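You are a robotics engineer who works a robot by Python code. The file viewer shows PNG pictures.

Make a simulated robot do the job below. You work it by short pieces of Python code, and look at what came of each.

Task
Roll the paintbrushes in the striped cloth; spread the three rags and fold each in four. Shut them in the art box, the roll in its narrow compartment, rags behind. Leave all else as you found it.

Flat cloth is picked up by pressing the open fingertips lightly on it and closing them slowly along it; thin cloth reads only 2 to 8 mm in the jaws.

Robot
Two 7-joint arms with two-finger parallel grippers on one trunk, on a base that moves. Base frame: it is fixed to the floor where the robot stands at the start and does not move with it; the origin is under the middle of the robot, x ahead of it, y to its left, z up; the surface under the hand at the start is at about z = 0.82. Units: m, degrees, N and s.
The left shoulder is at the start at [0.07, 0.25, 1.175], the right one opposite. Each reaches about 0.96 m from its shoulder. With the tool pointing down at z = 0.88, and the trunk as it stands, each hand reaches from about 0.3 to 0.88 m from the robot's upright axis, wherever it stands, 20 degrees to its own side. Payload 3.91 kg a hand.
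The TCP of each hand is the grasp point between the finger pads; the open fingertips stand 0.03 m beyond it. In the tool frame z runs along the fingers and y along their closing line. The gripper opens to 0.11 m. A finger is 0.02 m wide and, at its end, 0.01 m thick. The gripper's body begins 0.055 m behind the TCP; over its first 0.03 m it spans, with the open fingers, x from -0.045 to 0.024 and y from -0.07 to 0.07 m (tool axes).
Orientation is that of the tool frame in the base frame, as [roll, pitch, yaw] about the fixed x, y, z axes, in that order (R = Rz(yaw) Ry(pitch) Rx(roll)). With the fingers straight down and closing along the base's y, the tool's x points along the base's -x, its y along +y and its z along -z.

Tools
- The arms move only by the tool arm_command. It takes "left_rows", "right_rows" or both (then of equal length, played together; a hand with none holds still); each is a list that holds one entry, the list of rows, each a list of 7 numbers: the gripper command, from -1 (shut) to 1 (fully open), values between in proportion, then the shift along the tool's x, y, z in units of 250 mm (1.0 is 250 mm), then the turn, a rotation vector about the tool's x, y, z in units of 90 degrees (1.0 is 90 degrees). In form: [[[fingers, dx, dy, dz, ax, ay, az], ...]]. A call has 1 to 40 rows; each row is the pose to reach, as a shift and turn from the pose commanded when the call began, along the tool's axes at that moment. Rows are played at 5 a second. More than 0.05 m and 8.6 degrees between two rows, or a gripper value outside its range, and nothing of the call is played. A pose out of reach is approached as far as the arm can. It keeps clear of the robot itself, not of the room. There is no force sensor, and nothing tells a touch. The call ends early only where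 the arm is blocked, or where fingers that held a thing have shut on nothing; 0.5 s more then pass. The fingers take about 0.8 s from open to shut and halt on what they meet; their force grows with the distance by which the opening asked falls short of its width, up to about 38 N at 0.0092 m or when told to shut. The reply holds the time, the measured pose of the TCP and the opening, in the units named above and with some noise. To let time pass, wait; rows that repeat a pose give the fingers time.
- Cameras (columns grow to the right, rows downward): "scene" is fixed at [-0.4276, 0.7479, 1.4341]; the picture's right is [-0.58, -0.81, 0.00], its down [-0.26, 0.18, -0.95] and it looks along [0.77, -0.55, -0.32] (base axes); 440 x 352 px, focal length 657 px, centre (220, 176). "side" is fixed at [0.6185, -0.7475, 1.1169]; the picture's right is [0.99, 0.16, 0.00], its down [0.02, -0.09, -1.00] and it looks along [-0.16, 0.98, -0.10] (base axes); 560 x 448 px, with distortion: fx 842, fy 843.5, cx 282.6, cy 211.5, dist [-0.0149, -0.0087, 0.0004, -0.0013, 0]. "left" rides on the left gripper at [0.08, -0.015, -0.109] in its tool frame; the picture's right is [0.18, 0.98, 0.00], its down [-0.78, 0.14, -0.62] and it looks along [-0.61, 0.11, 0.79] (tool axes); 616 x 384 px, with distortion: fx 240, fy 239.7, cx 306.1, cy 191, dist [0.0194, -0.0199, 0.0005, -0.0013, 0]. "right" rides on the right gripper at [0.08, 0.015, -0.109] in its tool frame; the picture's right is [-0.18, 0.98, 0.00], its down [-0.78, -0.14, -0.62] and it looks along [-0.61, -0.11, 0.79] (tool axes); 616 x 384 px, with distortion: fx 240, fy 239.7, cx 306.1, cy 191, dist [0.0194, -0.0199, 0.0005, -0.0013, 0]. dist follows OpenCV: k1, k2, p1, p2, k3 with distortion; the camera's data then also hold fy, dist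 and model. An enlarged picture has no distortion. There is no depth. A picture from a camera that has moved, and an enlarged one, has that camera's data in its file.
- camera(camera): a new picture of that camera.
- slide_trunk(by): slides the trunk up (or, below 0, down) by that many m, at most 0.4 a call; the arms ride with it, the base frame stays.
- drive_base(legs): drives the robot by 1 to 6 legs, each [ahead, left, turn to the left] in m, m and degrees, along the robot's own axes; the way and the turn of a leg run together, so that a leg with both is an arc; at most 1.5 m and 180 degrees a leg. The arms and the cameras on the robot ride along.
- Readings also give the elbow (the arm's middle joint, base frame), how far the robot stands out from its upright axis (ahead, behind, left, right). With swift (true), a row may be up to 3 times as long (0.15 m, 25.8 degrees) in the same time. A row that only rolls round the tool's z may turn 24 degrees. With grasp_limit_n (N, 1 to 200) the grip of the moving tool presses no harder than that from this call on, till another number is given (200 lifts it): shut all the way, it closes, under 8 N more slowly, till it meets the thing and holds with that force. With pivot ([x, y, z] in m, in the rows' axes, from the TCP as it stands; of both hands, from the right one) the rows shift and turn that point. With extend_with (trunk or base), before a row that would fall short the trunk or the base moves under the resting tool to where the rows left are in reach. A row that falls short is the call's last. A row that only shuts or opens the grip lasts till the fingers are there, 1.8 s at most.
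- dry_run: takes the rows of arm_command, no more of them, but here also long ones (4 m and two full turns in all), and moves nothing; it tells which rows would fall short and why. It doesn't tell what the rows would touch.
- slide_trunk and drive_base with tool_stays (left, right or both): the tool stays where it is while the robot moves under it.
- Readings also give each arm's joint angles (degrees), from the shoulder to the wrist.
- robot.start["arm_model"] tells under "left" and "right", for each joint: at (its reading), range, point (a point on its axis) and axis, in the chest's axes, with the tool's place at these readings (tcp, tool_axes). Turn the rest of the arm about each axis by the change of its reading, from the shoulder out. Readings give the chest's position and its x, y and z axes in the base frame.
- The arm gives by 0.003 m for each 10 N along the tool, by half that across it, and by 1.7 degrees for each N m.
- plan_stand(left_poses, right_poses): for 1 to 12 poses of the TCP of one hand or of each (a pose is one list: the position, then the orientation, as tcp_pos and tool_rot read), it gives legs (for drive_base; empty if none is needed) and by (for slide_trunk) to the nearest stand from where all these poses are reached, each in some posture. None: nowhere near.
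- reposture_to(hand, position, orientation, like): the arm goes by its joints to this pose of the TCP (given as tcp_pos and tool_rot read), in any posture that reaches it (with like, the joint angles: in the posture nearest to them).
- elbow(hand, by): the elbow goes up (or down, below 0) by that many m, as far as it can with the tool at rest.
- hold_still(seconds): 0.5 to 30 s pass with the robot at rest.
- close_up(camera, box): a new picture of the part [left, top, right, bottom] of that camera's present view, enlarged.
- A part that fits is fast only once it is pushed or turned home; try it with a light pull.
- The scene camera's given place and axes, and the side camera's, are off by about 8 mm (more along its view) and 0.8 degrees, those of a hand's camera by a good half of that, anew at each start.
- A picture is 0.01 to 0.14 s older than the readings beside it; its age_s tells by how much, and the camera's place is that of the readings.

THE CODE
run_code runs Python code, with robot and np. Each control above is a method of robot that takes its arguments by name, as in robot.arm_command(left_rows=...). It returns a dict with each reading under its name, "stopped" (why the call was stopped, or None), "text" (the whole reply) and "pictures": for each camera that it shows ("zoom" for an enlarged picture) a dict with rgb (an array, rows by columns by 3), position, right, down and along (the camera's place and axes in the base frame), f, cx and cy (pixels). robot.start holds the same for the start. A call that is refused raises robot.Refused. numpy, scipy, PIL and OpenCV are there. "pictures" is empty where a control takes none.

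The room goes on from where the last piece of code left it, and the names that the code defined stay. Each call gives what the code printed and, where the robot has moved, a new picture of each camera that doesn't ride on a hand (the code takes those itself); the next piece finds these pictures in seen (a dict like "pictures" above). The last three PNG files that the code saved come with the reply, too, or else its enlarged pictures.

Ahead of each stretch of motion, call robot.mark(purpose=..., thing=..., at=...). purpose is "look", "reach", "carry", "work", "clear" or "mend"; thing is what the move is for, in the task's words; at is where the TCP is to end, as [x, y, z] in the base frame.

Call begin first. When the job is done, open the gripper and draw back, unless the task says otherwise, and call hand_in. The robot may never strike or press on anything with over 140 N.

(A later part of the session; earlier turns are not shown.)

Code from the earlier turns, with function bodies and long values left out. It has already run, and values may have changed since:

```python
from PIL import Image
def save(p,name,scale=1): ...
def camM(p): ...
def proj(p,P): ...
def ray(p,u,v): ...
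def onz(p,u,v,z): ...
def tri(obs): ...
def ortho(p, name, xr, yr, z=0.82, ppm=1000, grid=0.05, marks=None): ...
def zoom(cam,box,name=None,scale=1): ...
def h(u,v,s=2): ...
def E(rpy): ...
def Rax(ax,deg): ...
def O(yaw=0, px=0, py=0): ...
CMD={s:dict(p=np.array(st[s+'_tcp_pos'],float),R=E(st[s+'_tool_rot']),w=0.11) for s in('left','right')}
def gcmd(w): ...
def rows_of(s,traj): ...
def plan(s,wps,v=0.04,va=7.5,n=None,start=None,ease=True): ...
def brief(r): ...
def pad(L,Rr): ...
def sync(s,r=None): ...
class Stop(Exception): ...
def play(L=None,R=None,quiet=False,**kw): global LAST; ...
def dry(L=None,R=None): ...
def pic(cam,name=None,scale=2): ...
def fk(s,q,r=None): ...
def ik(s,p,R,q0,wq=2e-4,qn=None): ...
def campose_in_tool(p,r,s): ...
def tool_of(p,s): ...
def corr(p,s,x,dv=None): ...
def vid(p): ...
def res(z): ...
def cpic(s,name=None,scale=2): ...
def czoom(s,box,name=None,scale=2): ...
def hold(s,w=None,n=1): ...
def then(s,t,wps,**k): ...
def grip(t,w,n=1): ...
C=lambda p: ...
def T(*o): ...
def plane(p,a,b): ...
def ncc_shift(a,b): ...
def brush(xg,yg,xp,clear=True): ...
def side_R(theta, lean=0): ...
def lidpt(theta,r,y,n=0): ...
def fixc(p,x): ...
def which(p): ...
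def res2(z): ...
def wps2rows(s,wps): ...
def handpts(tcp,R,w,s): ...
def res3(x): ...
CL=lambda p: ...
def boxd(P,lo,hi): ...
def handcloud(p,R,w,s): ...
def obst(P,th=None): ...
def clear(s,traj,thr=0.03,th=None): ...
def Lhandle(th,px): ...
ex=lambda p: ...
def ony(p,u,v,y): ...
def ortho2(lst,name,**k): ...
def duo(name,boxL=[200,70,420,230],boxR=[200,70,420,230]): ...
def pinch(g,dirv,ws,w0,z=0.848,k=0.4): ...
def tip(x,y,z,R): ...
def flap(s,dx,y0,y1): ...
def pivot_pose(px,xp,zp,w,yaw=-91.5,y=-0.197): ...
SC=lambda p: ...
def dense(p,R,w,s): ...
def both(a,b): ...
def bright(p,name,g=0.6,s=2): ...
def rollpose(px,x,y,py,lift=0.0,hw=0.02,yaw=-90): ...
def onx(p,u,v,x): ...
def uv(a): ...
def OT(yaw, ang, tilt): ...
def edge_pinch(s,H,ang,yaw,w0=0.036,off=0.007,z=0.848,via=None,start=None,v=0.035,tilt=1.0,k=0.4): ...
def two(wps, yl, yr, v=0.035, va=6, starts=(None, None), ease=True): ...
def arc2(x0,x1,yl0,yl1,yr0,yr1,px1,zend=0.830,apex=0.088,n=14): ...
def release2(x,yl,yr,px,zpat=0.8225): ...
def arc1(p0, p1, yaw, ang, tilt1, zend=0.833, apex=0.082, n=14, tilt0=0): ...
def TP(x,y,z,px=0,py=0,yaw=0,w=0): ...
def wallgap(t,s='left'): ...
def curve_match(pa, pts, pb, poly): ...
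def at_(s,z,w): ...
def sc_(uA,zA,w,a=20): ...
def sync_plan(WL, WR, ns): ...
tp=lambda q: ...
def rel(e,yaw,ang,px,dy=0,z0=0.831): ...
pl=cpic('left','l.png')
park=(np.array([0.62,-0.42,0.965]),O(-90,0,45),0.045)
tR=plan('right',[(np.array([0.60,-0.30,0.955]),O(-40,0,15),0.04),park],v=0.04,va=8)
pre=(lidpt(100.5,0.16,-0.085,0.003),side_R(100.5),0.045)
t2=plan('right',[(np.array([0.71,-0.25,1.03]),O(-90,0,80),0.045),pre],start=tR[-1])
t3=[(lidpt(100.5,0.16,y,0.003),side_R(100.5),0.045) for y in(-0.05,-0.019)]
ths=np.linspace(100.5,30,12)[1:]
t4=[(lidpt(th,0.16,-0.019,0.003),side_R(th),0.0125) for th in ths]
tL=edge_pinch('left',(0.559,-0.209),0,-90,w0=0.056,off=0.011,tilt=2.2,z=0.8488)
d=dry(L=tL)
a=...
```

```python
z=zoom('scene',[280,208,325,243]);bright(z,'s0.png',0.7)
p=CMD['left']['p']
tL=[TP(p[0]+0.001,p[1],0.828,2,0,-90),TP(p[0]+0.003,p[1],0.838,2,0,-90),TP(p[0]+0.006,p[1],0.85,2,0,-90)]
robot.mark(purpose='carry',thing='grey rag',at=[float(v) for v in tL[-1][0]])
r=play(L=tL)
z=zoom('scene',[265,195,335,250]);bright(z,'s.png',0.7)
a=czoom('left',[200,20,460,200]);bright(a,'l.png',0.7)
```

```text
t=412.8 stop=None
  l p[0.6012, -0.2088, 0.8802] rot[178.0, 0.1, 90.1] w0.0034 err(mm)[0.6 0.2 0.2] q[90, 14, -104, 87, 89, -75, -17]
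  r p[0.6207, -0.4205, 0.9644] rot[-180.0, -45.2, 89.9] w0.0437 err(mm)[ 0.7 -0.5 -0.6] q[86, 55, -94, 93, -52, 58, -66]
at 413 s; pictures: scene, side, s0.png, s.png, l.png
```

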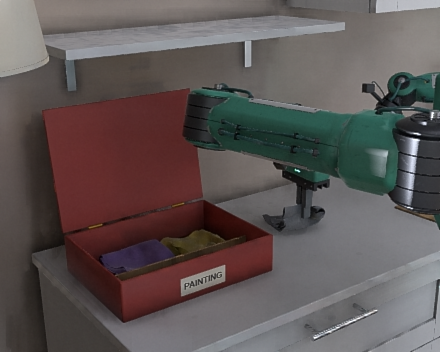

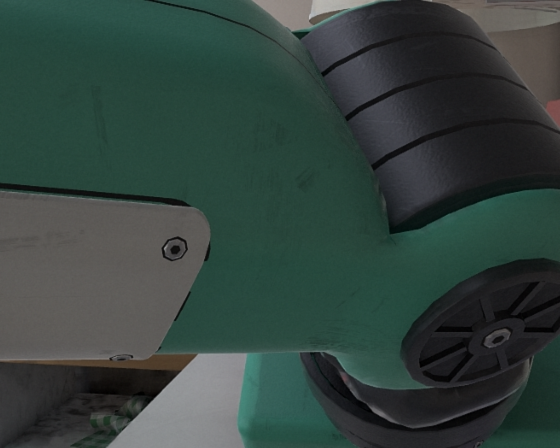

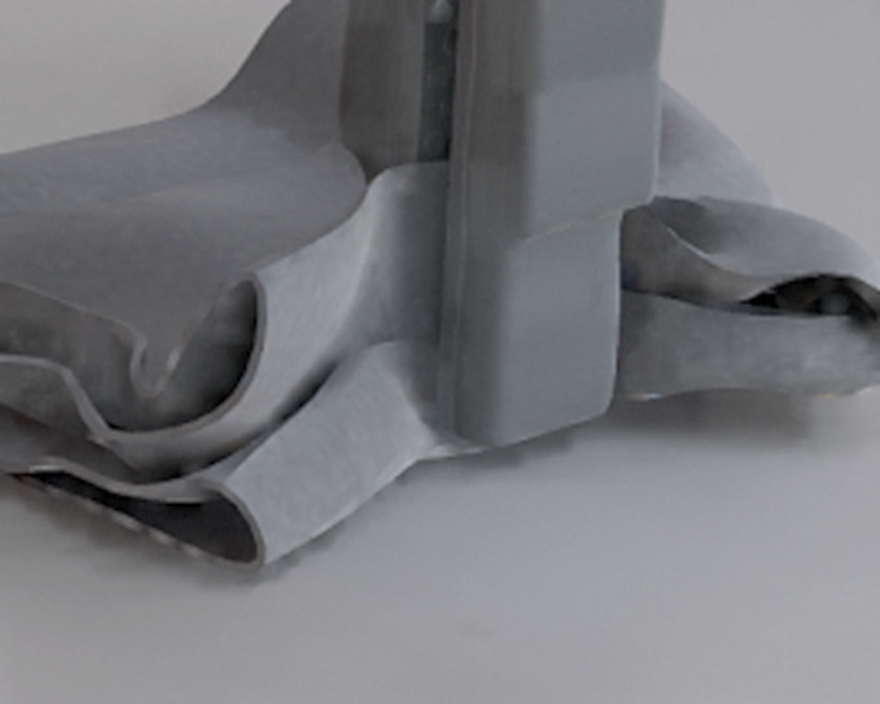

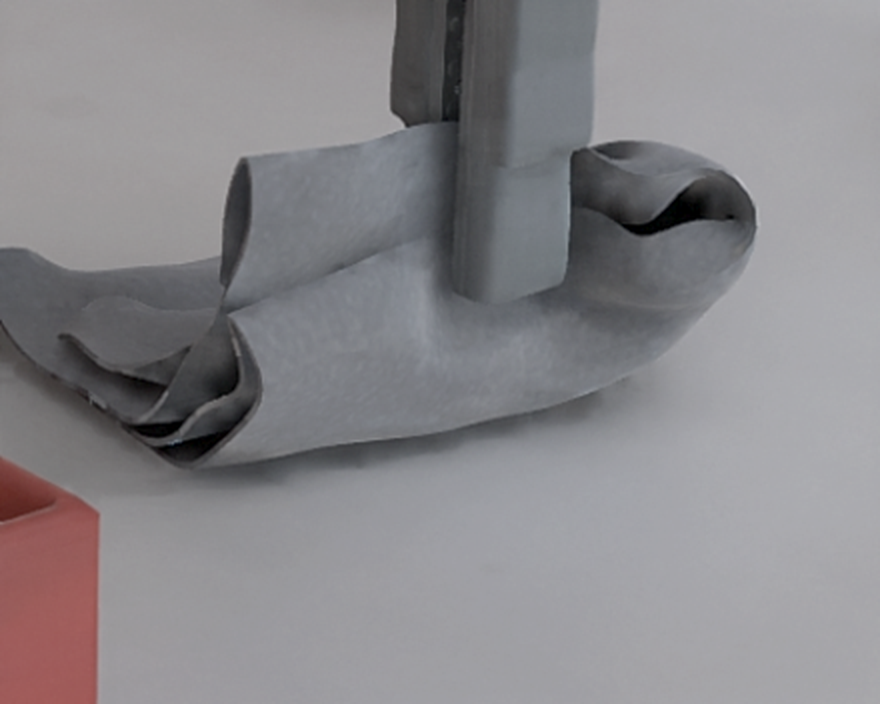

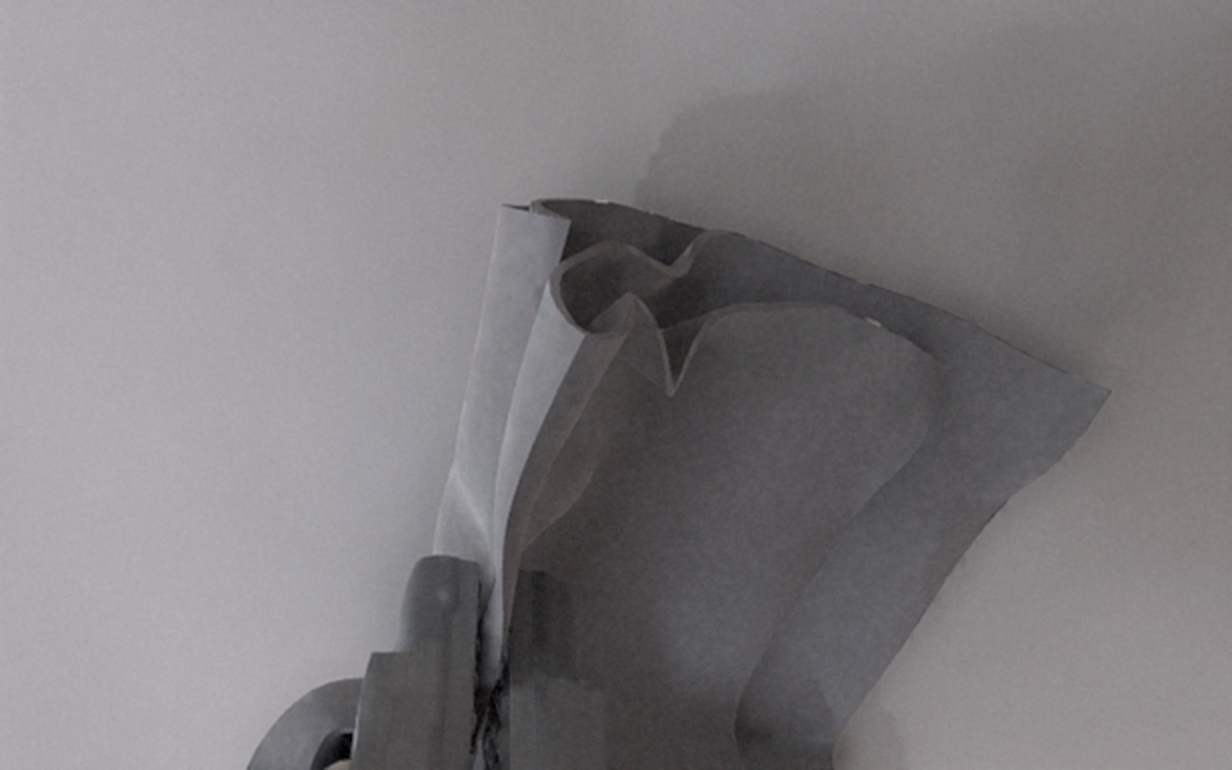

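```python
im=ortho(pl,'o.png',(0.55,0.74),(-0.03,0.32),z=0.835,ppm=3600,grid=0.05)
I=np.array(Image.open('o.png').convert('RGB')).astype(float)/255
Image.fromarray((I**0.6*255).astype(np.uint8)).save('o.png')
z=zoom('scene',[95,215,235,290]);bright(z,'s.png',0.65)
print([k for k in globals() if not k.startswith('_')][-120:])
```

```text
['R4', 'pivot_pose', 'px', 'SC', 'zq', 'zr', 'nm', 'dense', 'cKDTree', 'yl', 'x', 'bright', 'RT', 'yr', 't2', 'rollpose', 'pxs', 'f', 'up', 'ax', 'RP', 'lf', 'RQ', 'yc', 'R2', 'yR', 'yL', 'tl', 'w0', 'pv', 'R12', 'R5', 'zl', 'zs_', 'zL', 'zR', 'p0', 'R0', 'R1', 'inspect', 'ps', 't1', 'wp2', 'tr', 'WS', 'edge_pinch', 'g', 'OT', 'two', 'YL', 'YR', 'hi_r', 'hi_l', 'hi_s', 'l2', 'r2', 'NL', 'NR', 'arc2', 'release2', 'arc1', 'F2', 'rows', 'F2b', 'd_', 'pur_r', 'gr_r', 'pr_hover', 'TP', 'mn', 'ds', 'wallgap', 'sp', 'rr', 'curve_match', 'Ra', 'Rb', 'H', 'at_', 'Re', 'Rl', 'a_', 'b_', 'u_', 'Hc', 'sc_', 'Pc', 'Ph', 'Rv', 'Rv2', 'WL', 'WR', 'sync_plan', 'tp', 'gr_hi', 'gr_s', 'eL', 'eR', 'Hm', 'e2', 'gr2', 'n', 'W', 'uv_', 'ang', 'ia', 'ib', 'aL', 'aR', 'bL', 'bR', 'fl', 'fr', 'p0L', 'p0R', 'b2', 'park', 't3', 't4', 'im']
at 413 s; pictures: o.png, s.png
```

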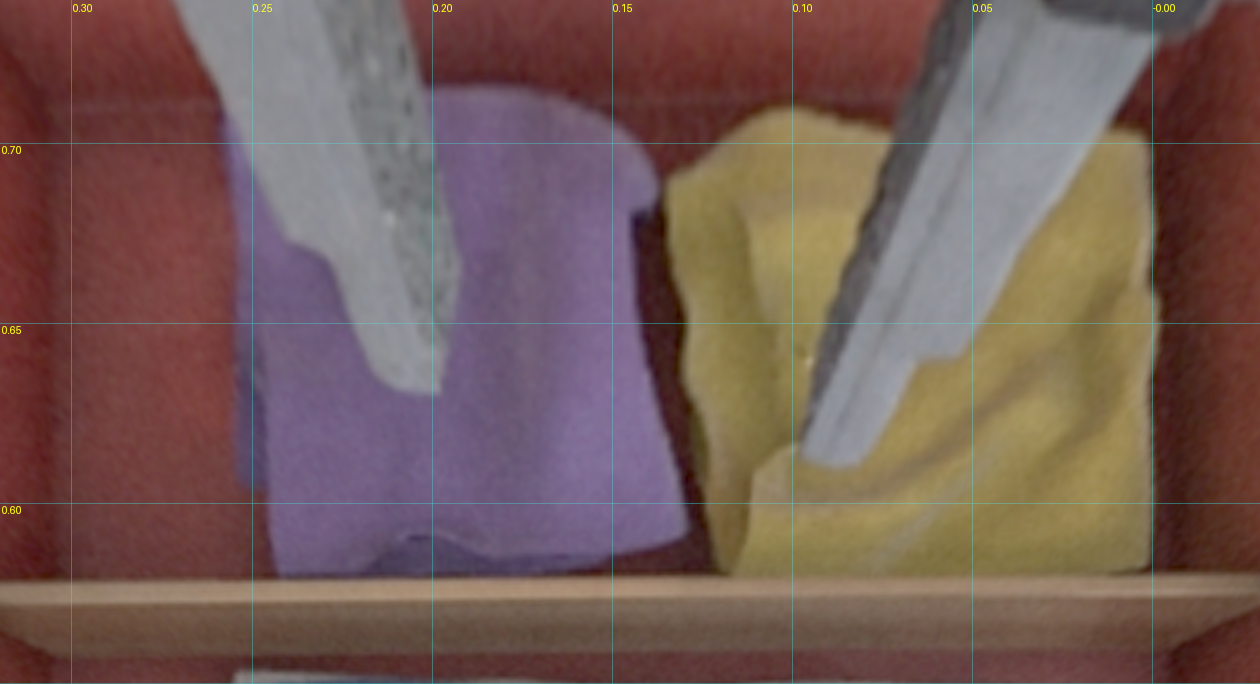

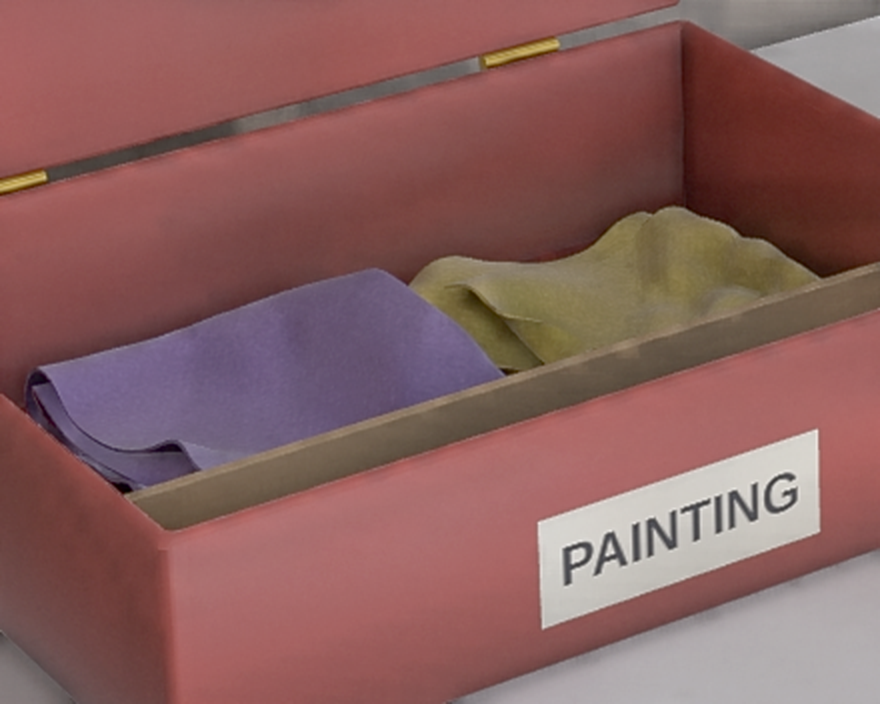

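```python
W=[TP(0.612,-0.205,0.895,2,0,-86),TP(0.603,-0.18,0.945,5,0,-62),TP(0.586,-0.15,0.978,8,0,-25),TP(0.586,-0.125,1.012,13,0,-6)]
tL=plan('left',W,v=0.02,va=6)
print(len(tL));clear('left',tL);both(tL,hold('right'));d=dry(L=tL)
if 'every row' in d['text']:
    robot.mark(purpose='carry',thing='grey rag',at=[float(v) for v in tL[-1][0]])
    r=play(L=tL)
    pl2=cpic('left');bright(pl2,'l.png',0.7)
    z=zoom('scene',[235,140,345,228]);bright(z,'s.png',0.7)
    pr=cpic('right');bright(pr,'r.png',0.7)
```

```text
17
left n=17 {'wrist-shelf': (0.028, 10)}
hands (0.138, 'body', 'fing', 0)
every row is in reach
t=416.7 stop=None
  l p[0.5794, -0.1255, 1.0423] rot[178.4, 12.7, 173.9] w0.0034 err(mm)[ 0.1 -0.5  1.1] q[107, 29, -101, 106, 91, -80, 70]
  r p[0.6206, -0.4203, 0.9642] rot[-180.0, -45.2, 89.9] w0.0437 err(mm)[ 0.6 -0.3 -0.8] q[87, 55, -95, 93, -51, 58, -66]
at 417 s; pictures: scene, side, l.png, s.png, r.png
```

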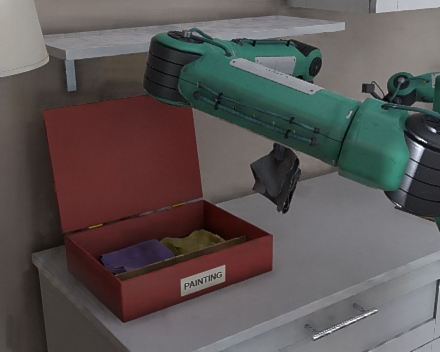

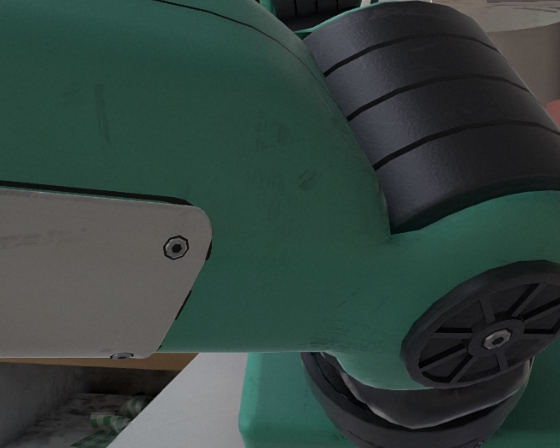

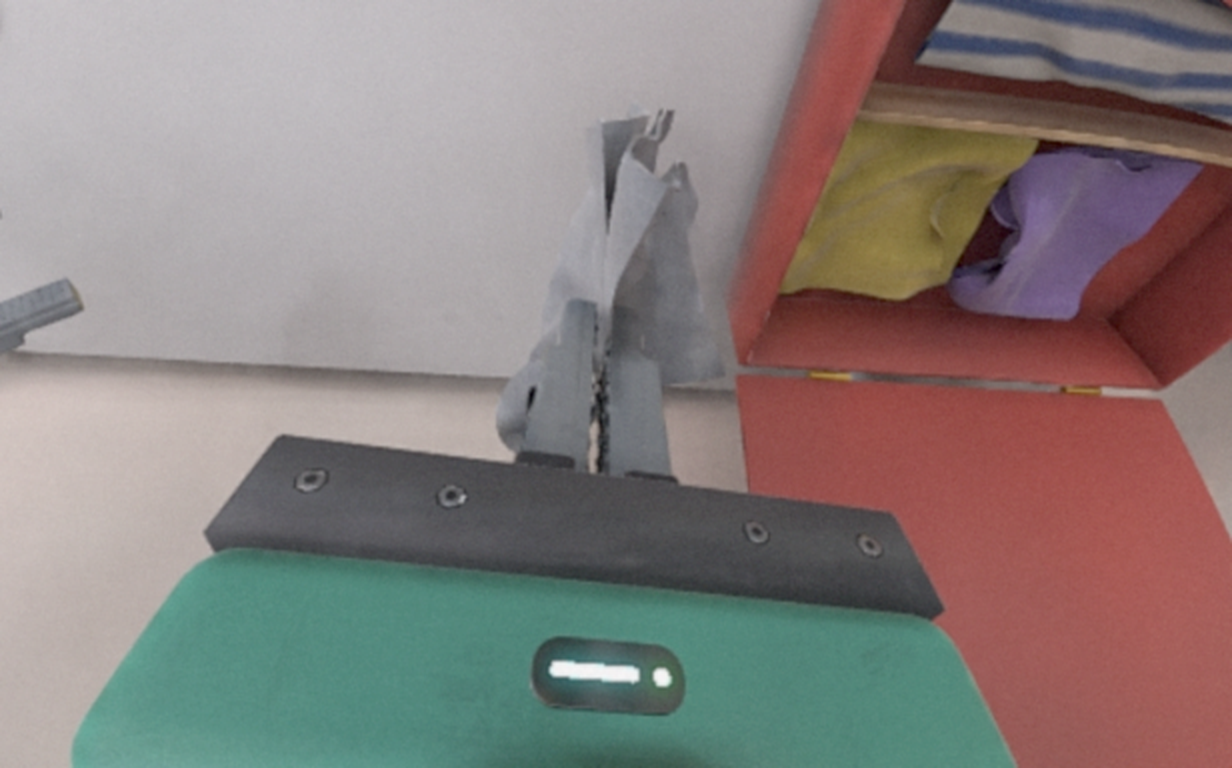

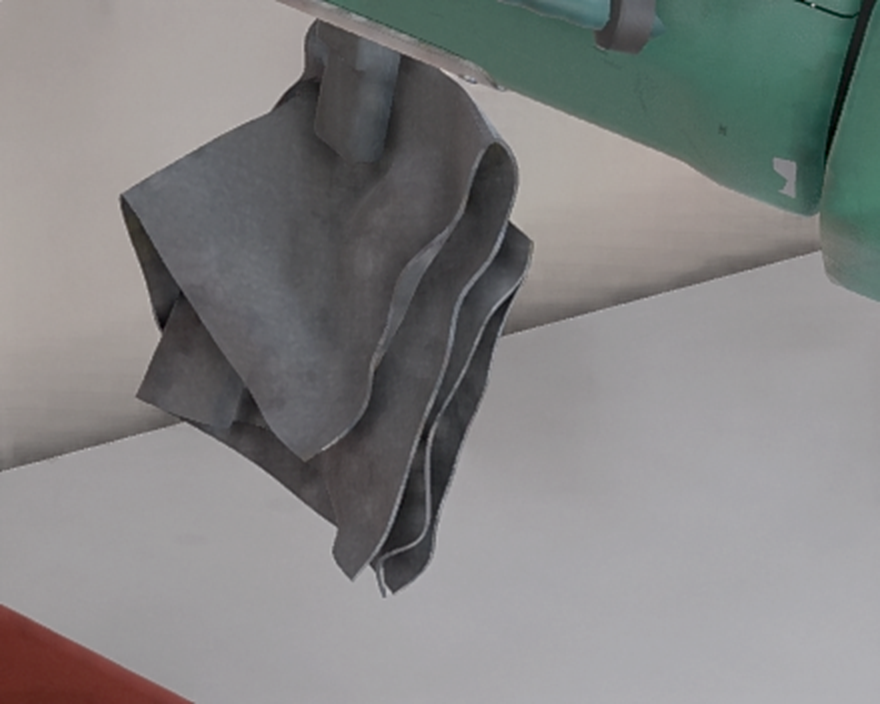

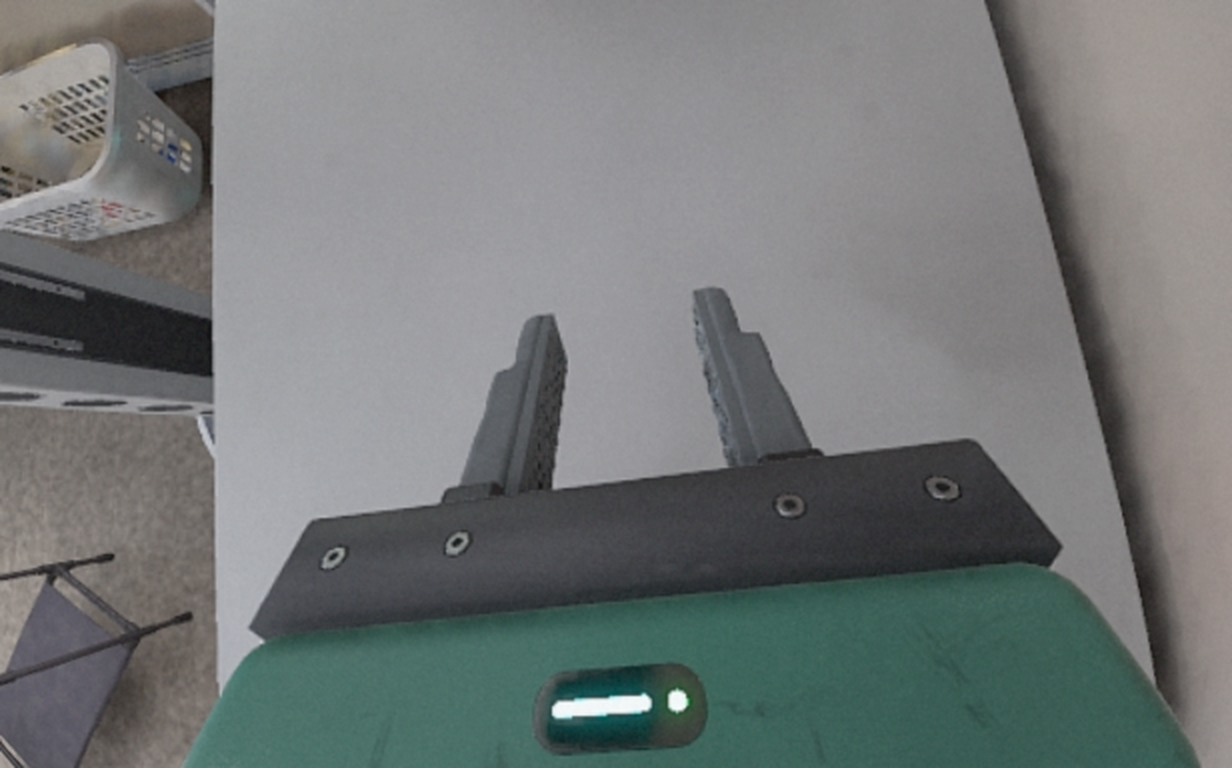

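```python
a=czoom('left',[235,45,385,235]);bright(a,'l.png',0.7)
zs=SC(z)
print(a['rgb'].shape)
for n_,uv_ in dict(topcorner=(308,461),second=(353,580),third=(384,597),fourth=(393,594),foldtop=(122,197),fold2=(137,398),tube1=(497,147),tube2=(532,243)).items():
    c,w=ray(zs,*h(*uv_))
    print(n_,[ (c+w*(yy-c[1])/w[1]).round(3).tolist() for yy in(-0.135,-0.12,-0.10)])
```

```text
(385, 616, 3)
topcorner [[0.615, -0.135, 0.91], [0.597, -0.12, 0.919], [0.573, -0.1, 0.931]]
second [[0.595, -0.135, 0.881], [0.577, -0.12, 0.89], [0.554, -0.1, 0.902]]
third [[0.581, -0.135, 0.88], [0.564, -0.12, 0.889], [0.541, -0.1, 0.902]]
fourth [[0.578, -0.135, 0.882], [0.561, -0.12, 0.891], [0.538, -0.1, 0.904]]
foldtop [[0.7, -0.135, 0.965], [0.68, -0.12, 0.973], [0.655, -0.1, 0.984]]
fold2 [[0.692, -0.135, 0.906], [0.673, -0.12, 0.915], [0.648, -0.1, 0.927]]
tube1 [[0.541, -0.135, 1.02], [0.524, -0.12, 1.027], [0.502, -0.1, 1.037]]
tube2 [[0.526, -0.135, 0.998], [0.51, -0.12, 1.005], [0.488, -0.1, 1.015]]
at 417 s; pictures: l.png
```

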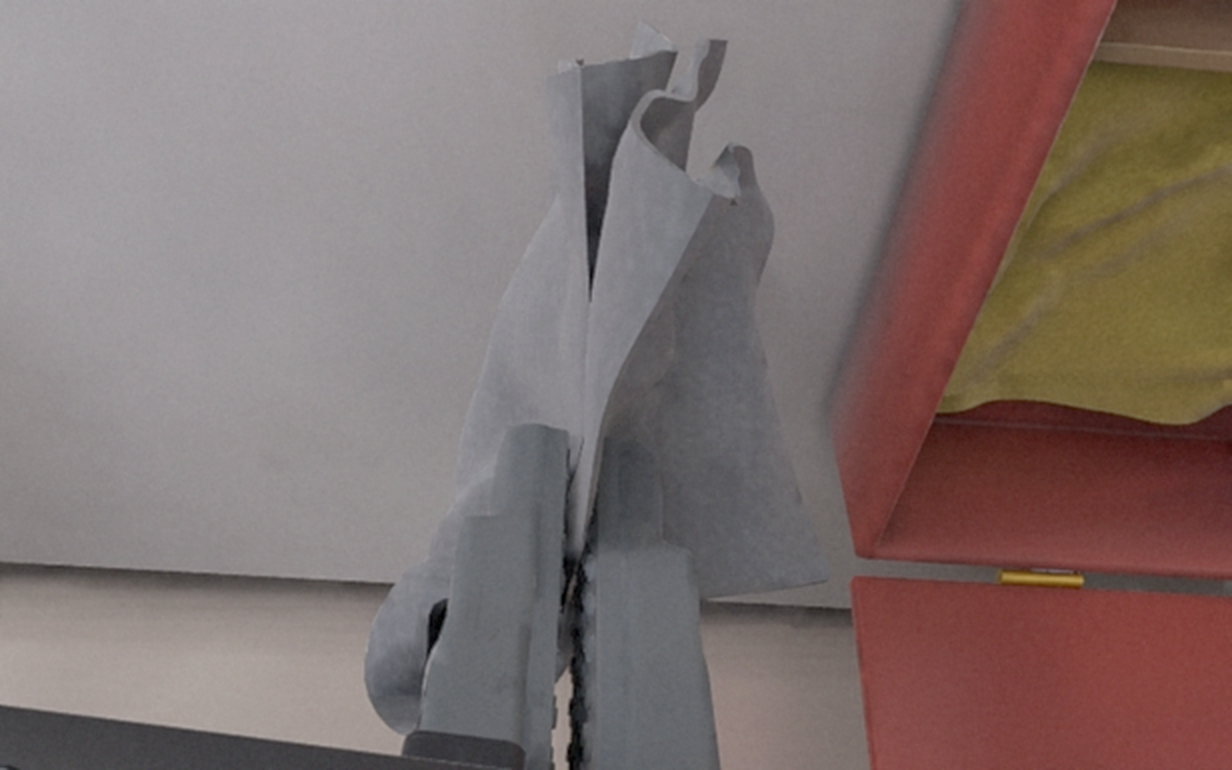

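```python
print('foldtop',tri([(a,*h(826,581)),(zs,*h(122,197))]))
print('second',tri([(a,*h(722,42)),(zs,*h(353,580))]))
print('third',tri([(a,*h(645,25)),(zs,*h(388,597))]))
print('top',tri([(a,*h(735,148)),(zs,*h(308,461))]))
print('tube1',tri([(a,*h(660,95)),(zs,*h(497,147))]))
print('tube2',tri([(a,*h(580,65)),(zs,*h(532,243))]))
a2=czoom('left',[400,40,616,190]);bright(a2,'l.png',0.7)
zb=SC(zoom('scene',[95,215,235,290]))
# purple corners from the two left pictures
print('purple near right',tri([(pl,*h(571,256)),(pl2,*h(1030,157))]))
print('purple near left',tri([(pl,*h(779,240)),(pl2,*h(1200,166))]))
print('purple far left',tri([(pl2,*h(1072,318)),(zb,*h(35,370))]))
```

```text
foldtop (array([ 0.62033385, -0.07212524,  0.99939788]), [0.0013659375265208187, 0.0013659375265208681])
second (array([ 0.55615881, -0.09998503,  0.9024315 ]), [0.0015298588991225156, 0.0015298588991224439])
third (array([ 0.55887451, -0.11597645,  0.89222913]), [0.0005894903368222007, 0.000589490336822229])
top (array([ 0.56668801, -0.09582955,  0.93285485]), [0.0012798870790983793, 0.0012798870790983073])
tube1 (array([ 0.51702818, -0.11798713,  1.02783168]), [0.003615252121859649, 0.0036152521218595158])
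tube2 (array([ 0.52227523, -0.12965545,  1.00020827]), [0.0013262449275283378, 0.0013262449275284892])
purple near right (array([0.59127545, 0.13055435, 0.83530828]), [0.0009301350084117944, 0.000930135008412177])
purple near left (array([0.58122387, 0.24209611, 0.83641473]), [0.0002278995625090829, 0.00022789956250913405])
purple far left (array([0.70411433, 0.24944119, 0.84475909]), [0.0002491246937533479, 0.0002491246937532992])
at 417 s; pictures: l.png
```

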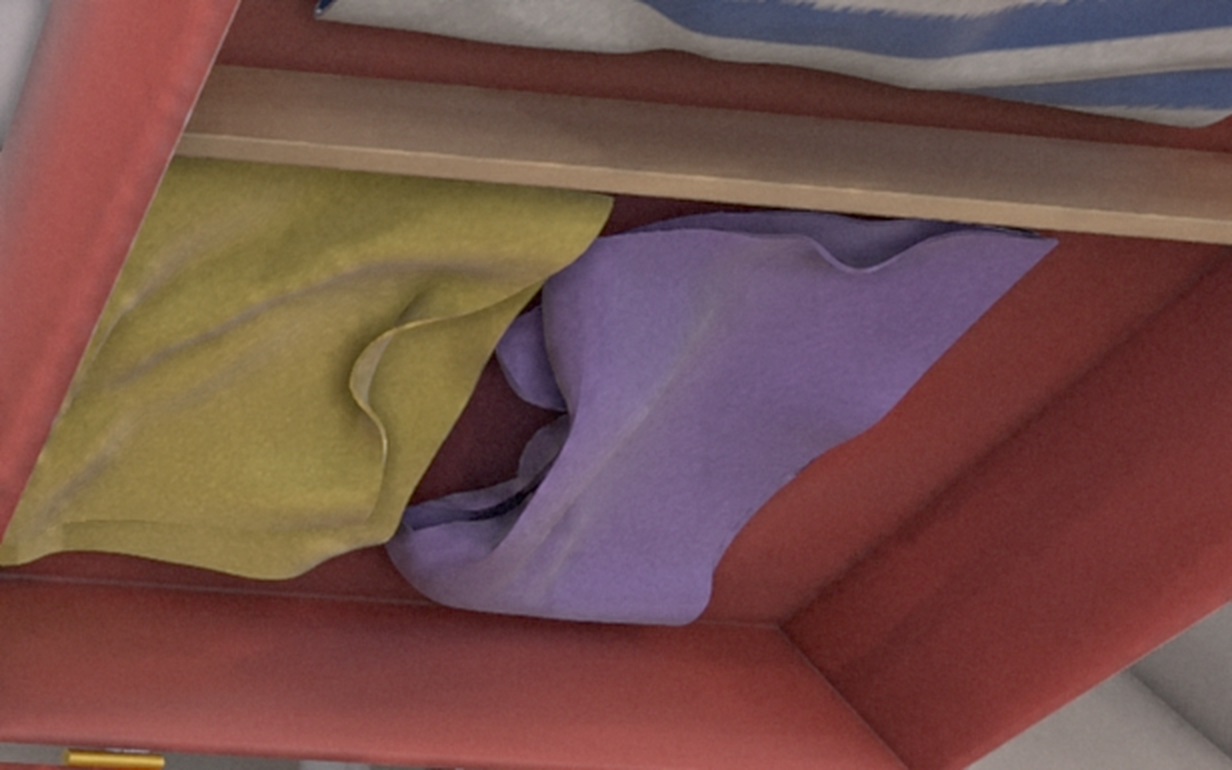

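```python
W=[TP(0.592,-0.075,1.036,17,0,0),TP(0.598,0.04,1.036,17,0,0),TP(0.604,0.20,1.018,18,0,0),TP(0.612,0.272,0.985,15,0,0),TP(0.624,0.277,0.958,9,0,0)]
tL=plan('left',W,v=0.026,va=6)
print(len(tL));clear('left',tL);print(wallgap(tL));d=dry(L=tL)
for p,R_,w in tL: print((p+R_.apply([0,0,0.03])).round(3),end=' ')
```

```text
19
left n=19 {'wrist-shelf': (0.019, 17)}
0.0581
every row is in reach
[ 0.587 -0.114  1.02 ] [ 0.59  -0.092  1.032] [ 0.592 -0.068  1.036] [ 0.594 -0.043  1.036] [ 0.595 -0.019  1.036] [0.596 0.006 1.036] [0.598 0.031 1.036] [0.599 0.056 1.036] [0.599 0.08  1.035] [0.6   0.105 1.033] [0.601 0.13  1.03 ] [0.602 0.154 1.026] [0.603 0.178 1.022] [0.604 0.203 1.017] [0.605 0.227 1.011] [0.607 0.25  1.002] [0.611 0.27  0.989] [0.619 0.276 0.968] [0.624 0.277 0.958]
at 417 s; pictures: scene, side
```

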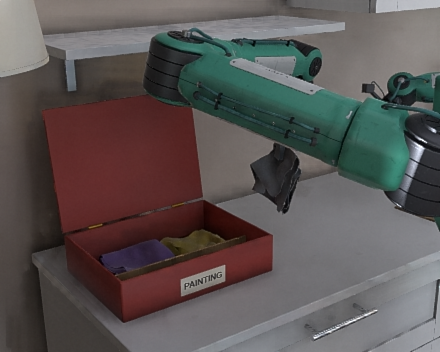

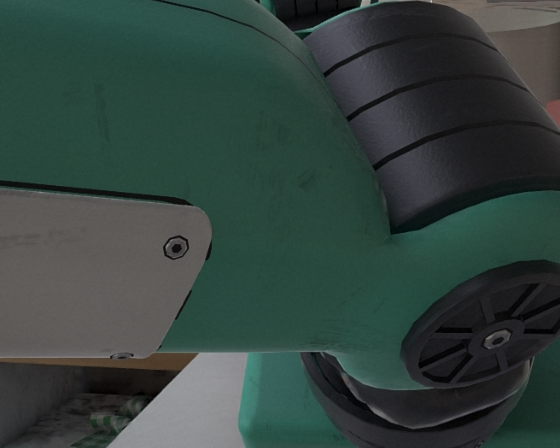

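```python
W=[TP(0.592,-0.075,1.036,17,0,0),TP(0.598,0.04,1.036,17,0,0),TP(0.603,0.20,1.018,18,0,0),TP(0.610,0.272,0.985,17,0,0),TP(0.621,0.277,0.958,12,0,0)]
tL=plan('left',W,v=0.026,va=6)
clear('left',tL,thr=0.04);d=dry(L=tL)
mn=min(obst(handcloud(p,R_,w,'left')['wrist'])['shelf'].min() for p,R_,w in tL)
if 'every row' in d['text'] and mn>=0.022:
    robot.mark(purpose='carry',thing='grey rag',at=[float(v) for v in tL[-1][0]])
    r=play(L=tL)
    pl3=cpic('left');bright(pl3,'l.png',0.65)
    z=zoom('scene',[70,175,220,295]);bright(z,'s.png',0.65)
```

```text
left n=19 {'wrist-shelf': (0.029, 17)}
every row is in reach
t=421.8 stop=None
  l p[0.6151, 0.2767, 0.988] rot[-180.0, 12.0, 179.9] w0.0034 err(mm)[ 0.3 -0.3  0.7] q[105, 69, -108, 95, 90, -75, 26]
  r p[0.6206, -0.419, 0.9648] rot[-180.0, -45.2, 89.9] w0.0437 err(mm)[ 0.6  1.  -0.2] q[87, 55, -95, 93, -51, 58, -66]
at 422 s; pictures: scene, side, l.png, s.png
```

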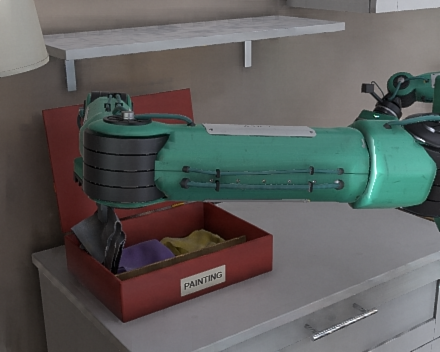

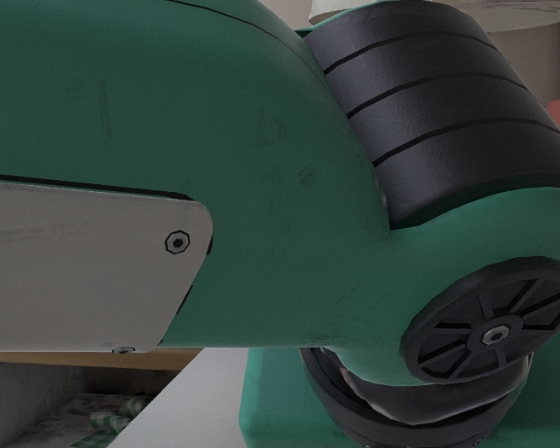

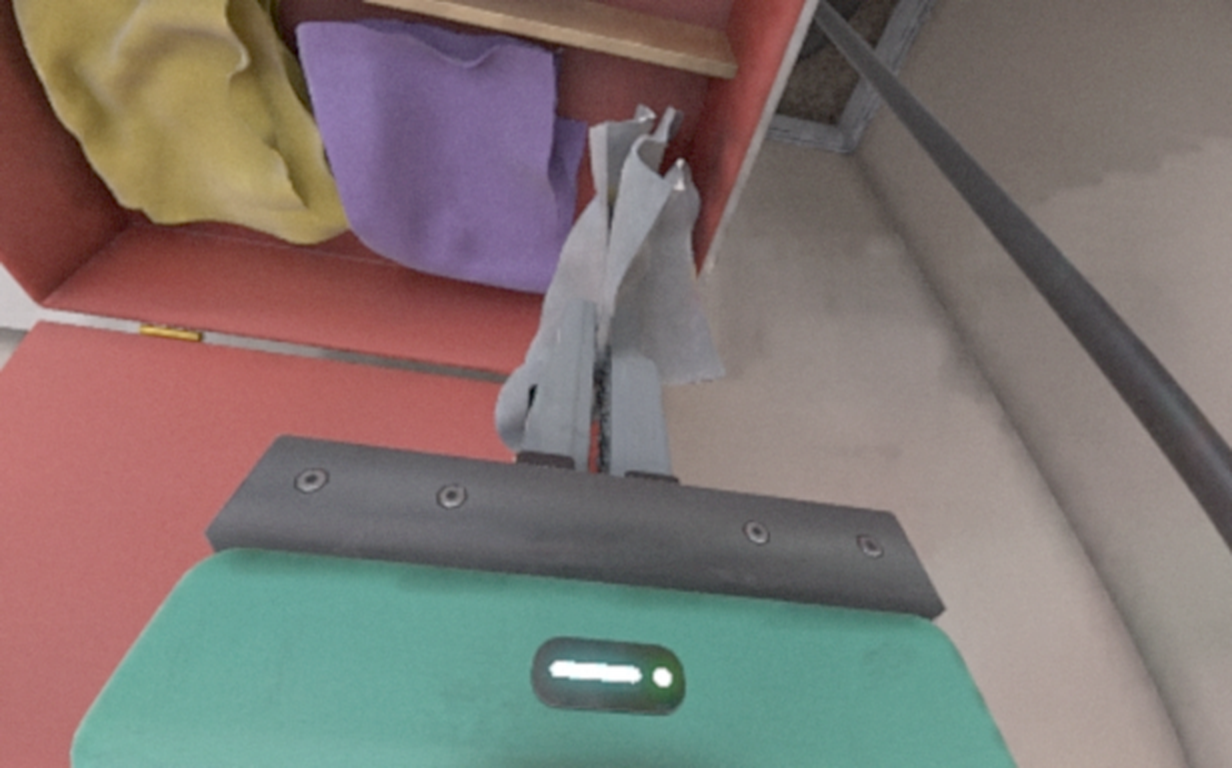

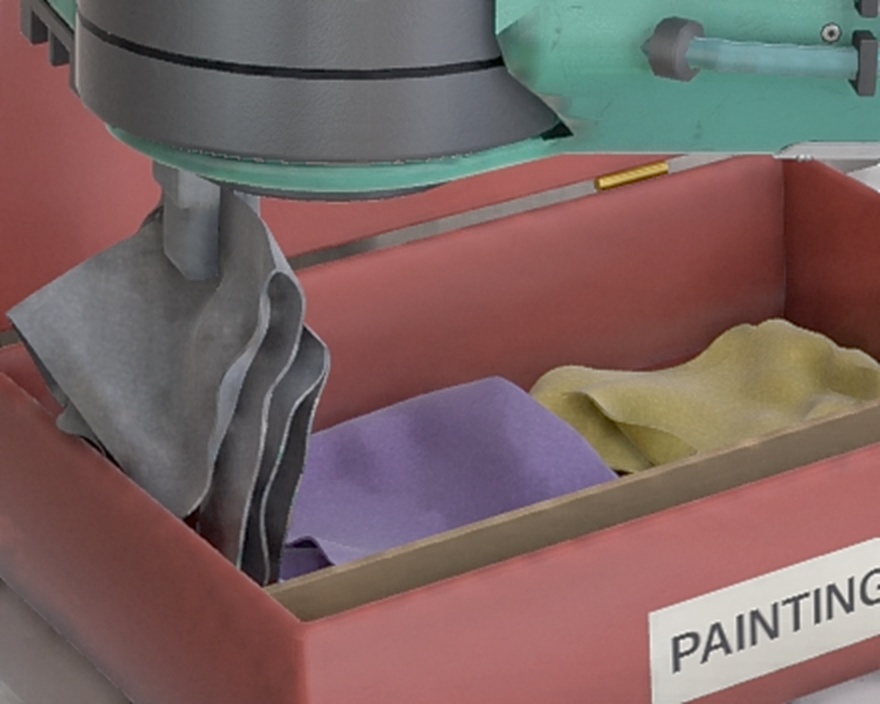

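```python
W=[TP(0.629,0.268,0.943,8,0,0),TP(0.636,0.245,0.931,4,2,0),TP(0.641,0.218,0.913,1,7,0),TP(0.644,0.195,0.890,0,14,0),TP(0.645,0.180,0.871,0,22,0)]
tL=plan('left',W,v=0.016,va=5)
print(len(tL));clear('left',tL,thr=0.04);print(wallgap(tL));d=dry(L=tL)
mn=min(obst(handcloud(p,R_,w,'left')['wrist'])['shelf'].min() for p,R_,w in tL)
if 'every row' in d['text'] and mn>=0.022:
    robot.mark(purpose='carry',thing='grey rag',at=[float(v) for v in tL[-1][0]])
    r=play(L=tL)
    pl3=cpic('left');bright(pl3,'l.png',0.65)
    z=zoom('scene',[70,195,200,299]);bright(z,'s.png',0.65)
```

```text
11
left n=11 {'fing-box': (-0.03, 10), 'body-box': (0.025, 10), 'wrist-shelf': (0.033, 0)}
0.0457
every row is in reach
t=424.8 stop=None
  l p[0.6452, 0.1682, 0.8998] rot[158.0, 0.2, 179.8] w0.0034 err(mm)[ 0.2 -0.6  1. ] q[99, 44, -116, 89, 80, -85, 45]
  r p[0.6205, -0.4191, 0.9646] rot[-180.0, -45.2, 89.9] w0.0437 err(mm)[ 0.5  0.9 -0.4] q[87, 55, -95, 93, -51, 58, -66]
at 425 s; pictures: scene, side, l.png, s.png
```

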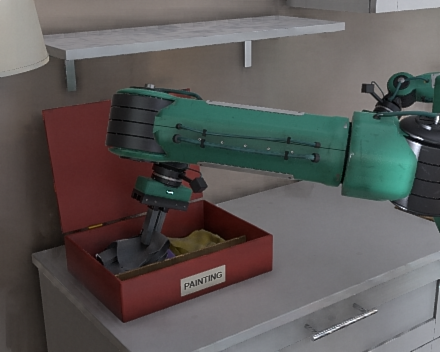

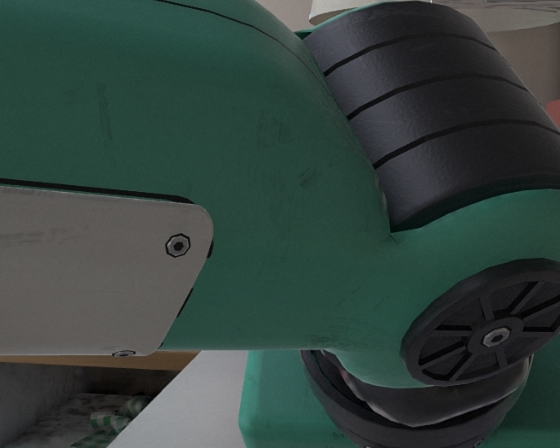

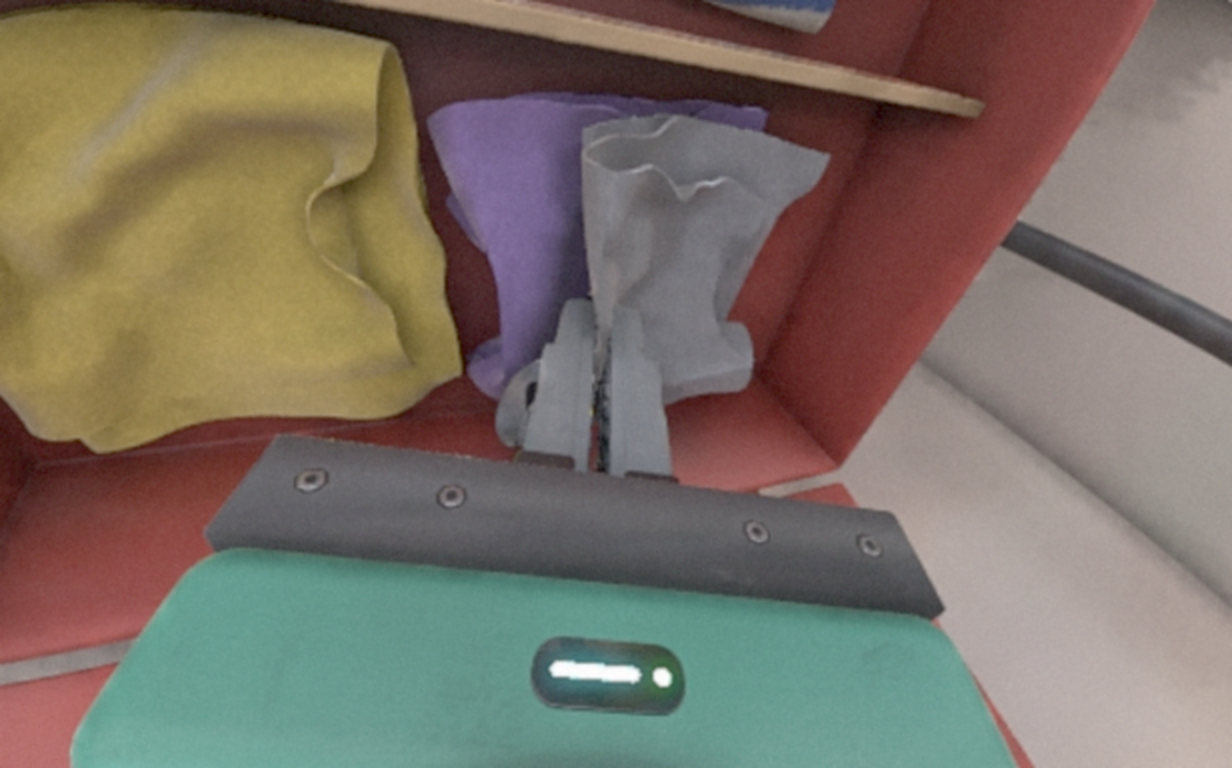

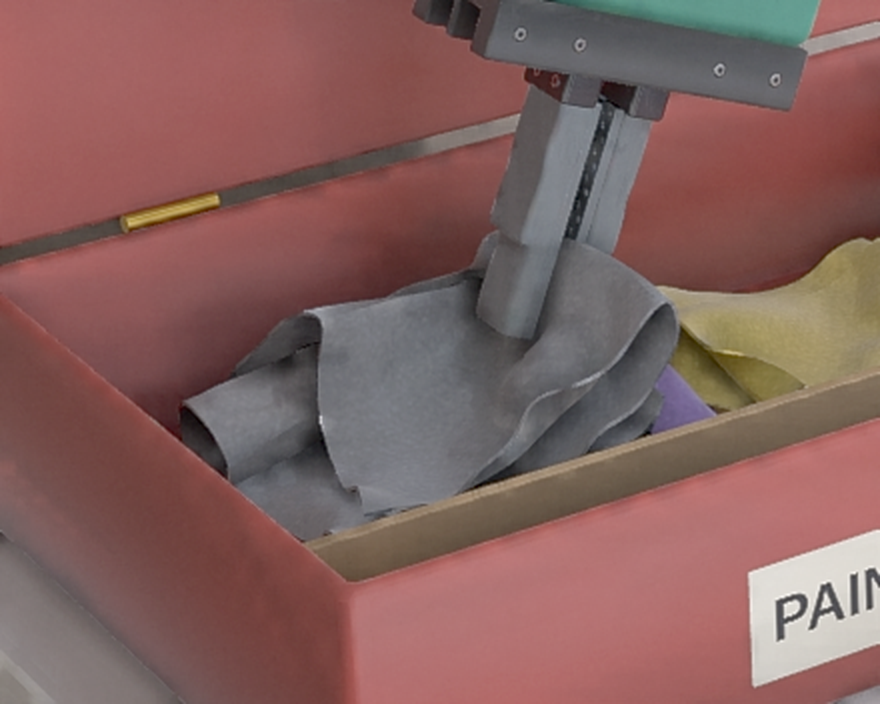

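```python
aL=[TP(0.645,0.174,0.865,0,27,0),TP(0.645,0.171,0.863,0,29,0)]
bL=[TP(0.645,0.164,0.869,0,27,0,0.02),TP(0.645,0.153,0.874,0,21,0,0.028),TP(0.645,0.140,0.877,0,14,0,0.028),TP(0.644,0.128,0.885,0,7,0,0.03)]
cL=plan('left',[TP(0.636,0.135,0.912,0,0,0,0.036),TP(0.625,0.175,0.93,0,0,0,0.036)],start=bL[-1],v=0.03)
t=aL+bL+cL
clear('left',t,thr=0.03);print(wallgap(t));d=dry(L=t)
if 'every row' in d['text']:
    robot.mark(purpose='carry',thing='grey rag',at=[float(v) for v in aL[-1][0]])
    play(L=aL,quiet=True)
    robot.mark(purpose='clear',thing='grey rag',at=[float(v) for v in cL[-1][0]])
    r=play(L=bL+cL)
    pl3=cpic('left');bright(pl3,'l.png',0.65)
    z=zoom('scene',[85,210,195,298]);bright(z,'s.png',0.65)
```

```text
left n=10 {'fing-box': (-0.039, 1), 'body-box': (0.004, 1)}
0.0422
every row is in reach
t=427.6 stop=None
  l p[0.6258, 0.1746, 0.9603] rot[179.8, 0.1, 179.9] w0.0365 err(mm)[ 0.8 -0.4  0.3] q[102, 56, -108, 92, 96, -82, 35]
  r p[0.6206, -0.4189, 0.9646] rot[-180.0, -45.2, 89.9] w0.0437 err(mm)[ 0.6  1.1 -0.4] q[87, 55, -95, 93, -51, 58, -66]
at 428 s; pictures: scene, side, l.png, s.png
```

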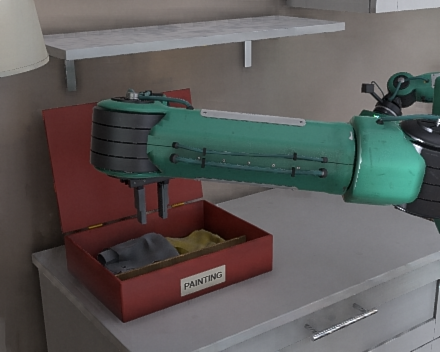

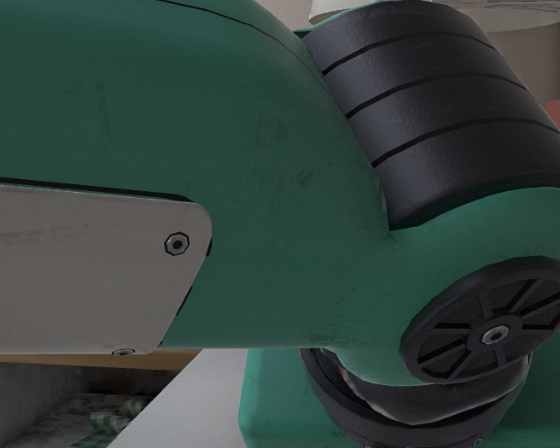

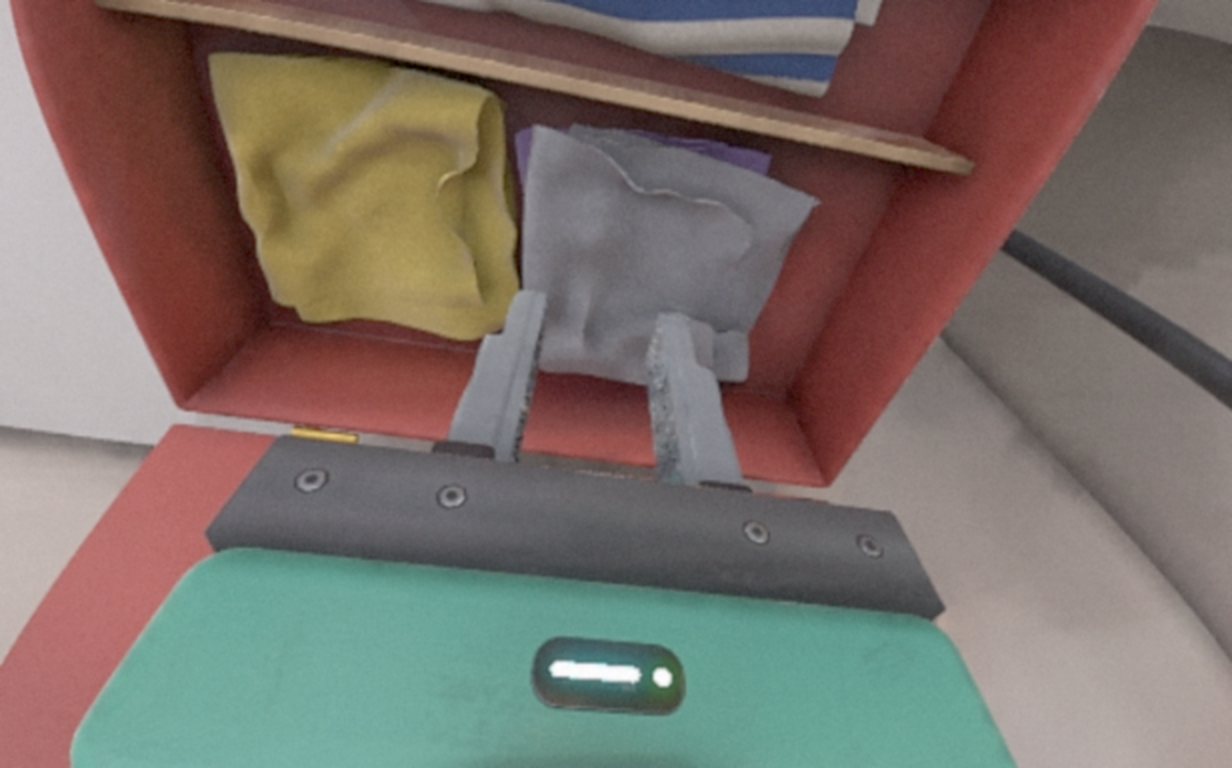

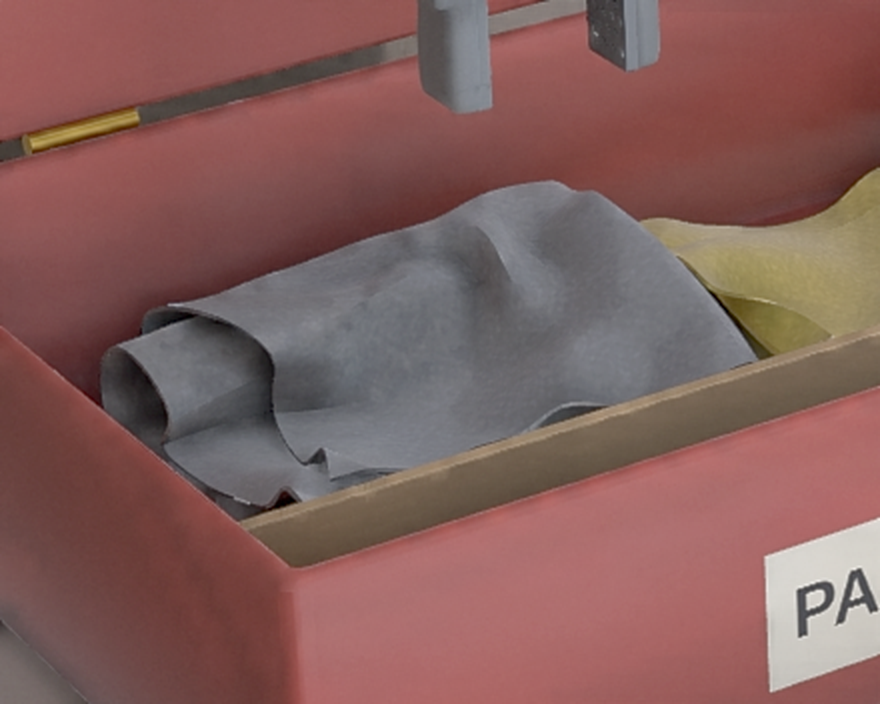

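```python
a=czoom('left',[245,50,425,200]);bright(a,'l.png',0.7)
ortho(a,'o.png',(0.56,0.73),(0.11,0.31),z=0.845,ppm=5000,grid=0.02)
I=np.array(Image.open('o.png').convert('RGB')).astype(float)/255
Image.fromarray((np.clip(I*1.6,0,1)**0.8*255).astype(np.uint8)).save('o.png')
zs=SC(z)
print('2nd fold corner',tri([(pl3,*h(747,378)),(zs,*h(115,348))]))
print('top fold corner',tri([(pl3,*h(712,330)),(zs,*h(268,358))]))
print('top free corner',tri([(pl3,*h(742,218)),(zs,*h(325,452))]))
```

```text
2nd fold corner (array([0.68247852, 0.26243288, 0.86209929]), [0.001820864797602206, 0.0018208647976021776])
top fold corner (array([0.65635801, 0.2338788 , 0.8613142 ]), [0.002349850188406573, 0.0023498501884066996])
top free corner (array([0.60659287, 0.23747265, 0.85316621]), [0.004701413526504717, 0.004701413526504656])
at 428 s; pictures: l.png, o.png
```

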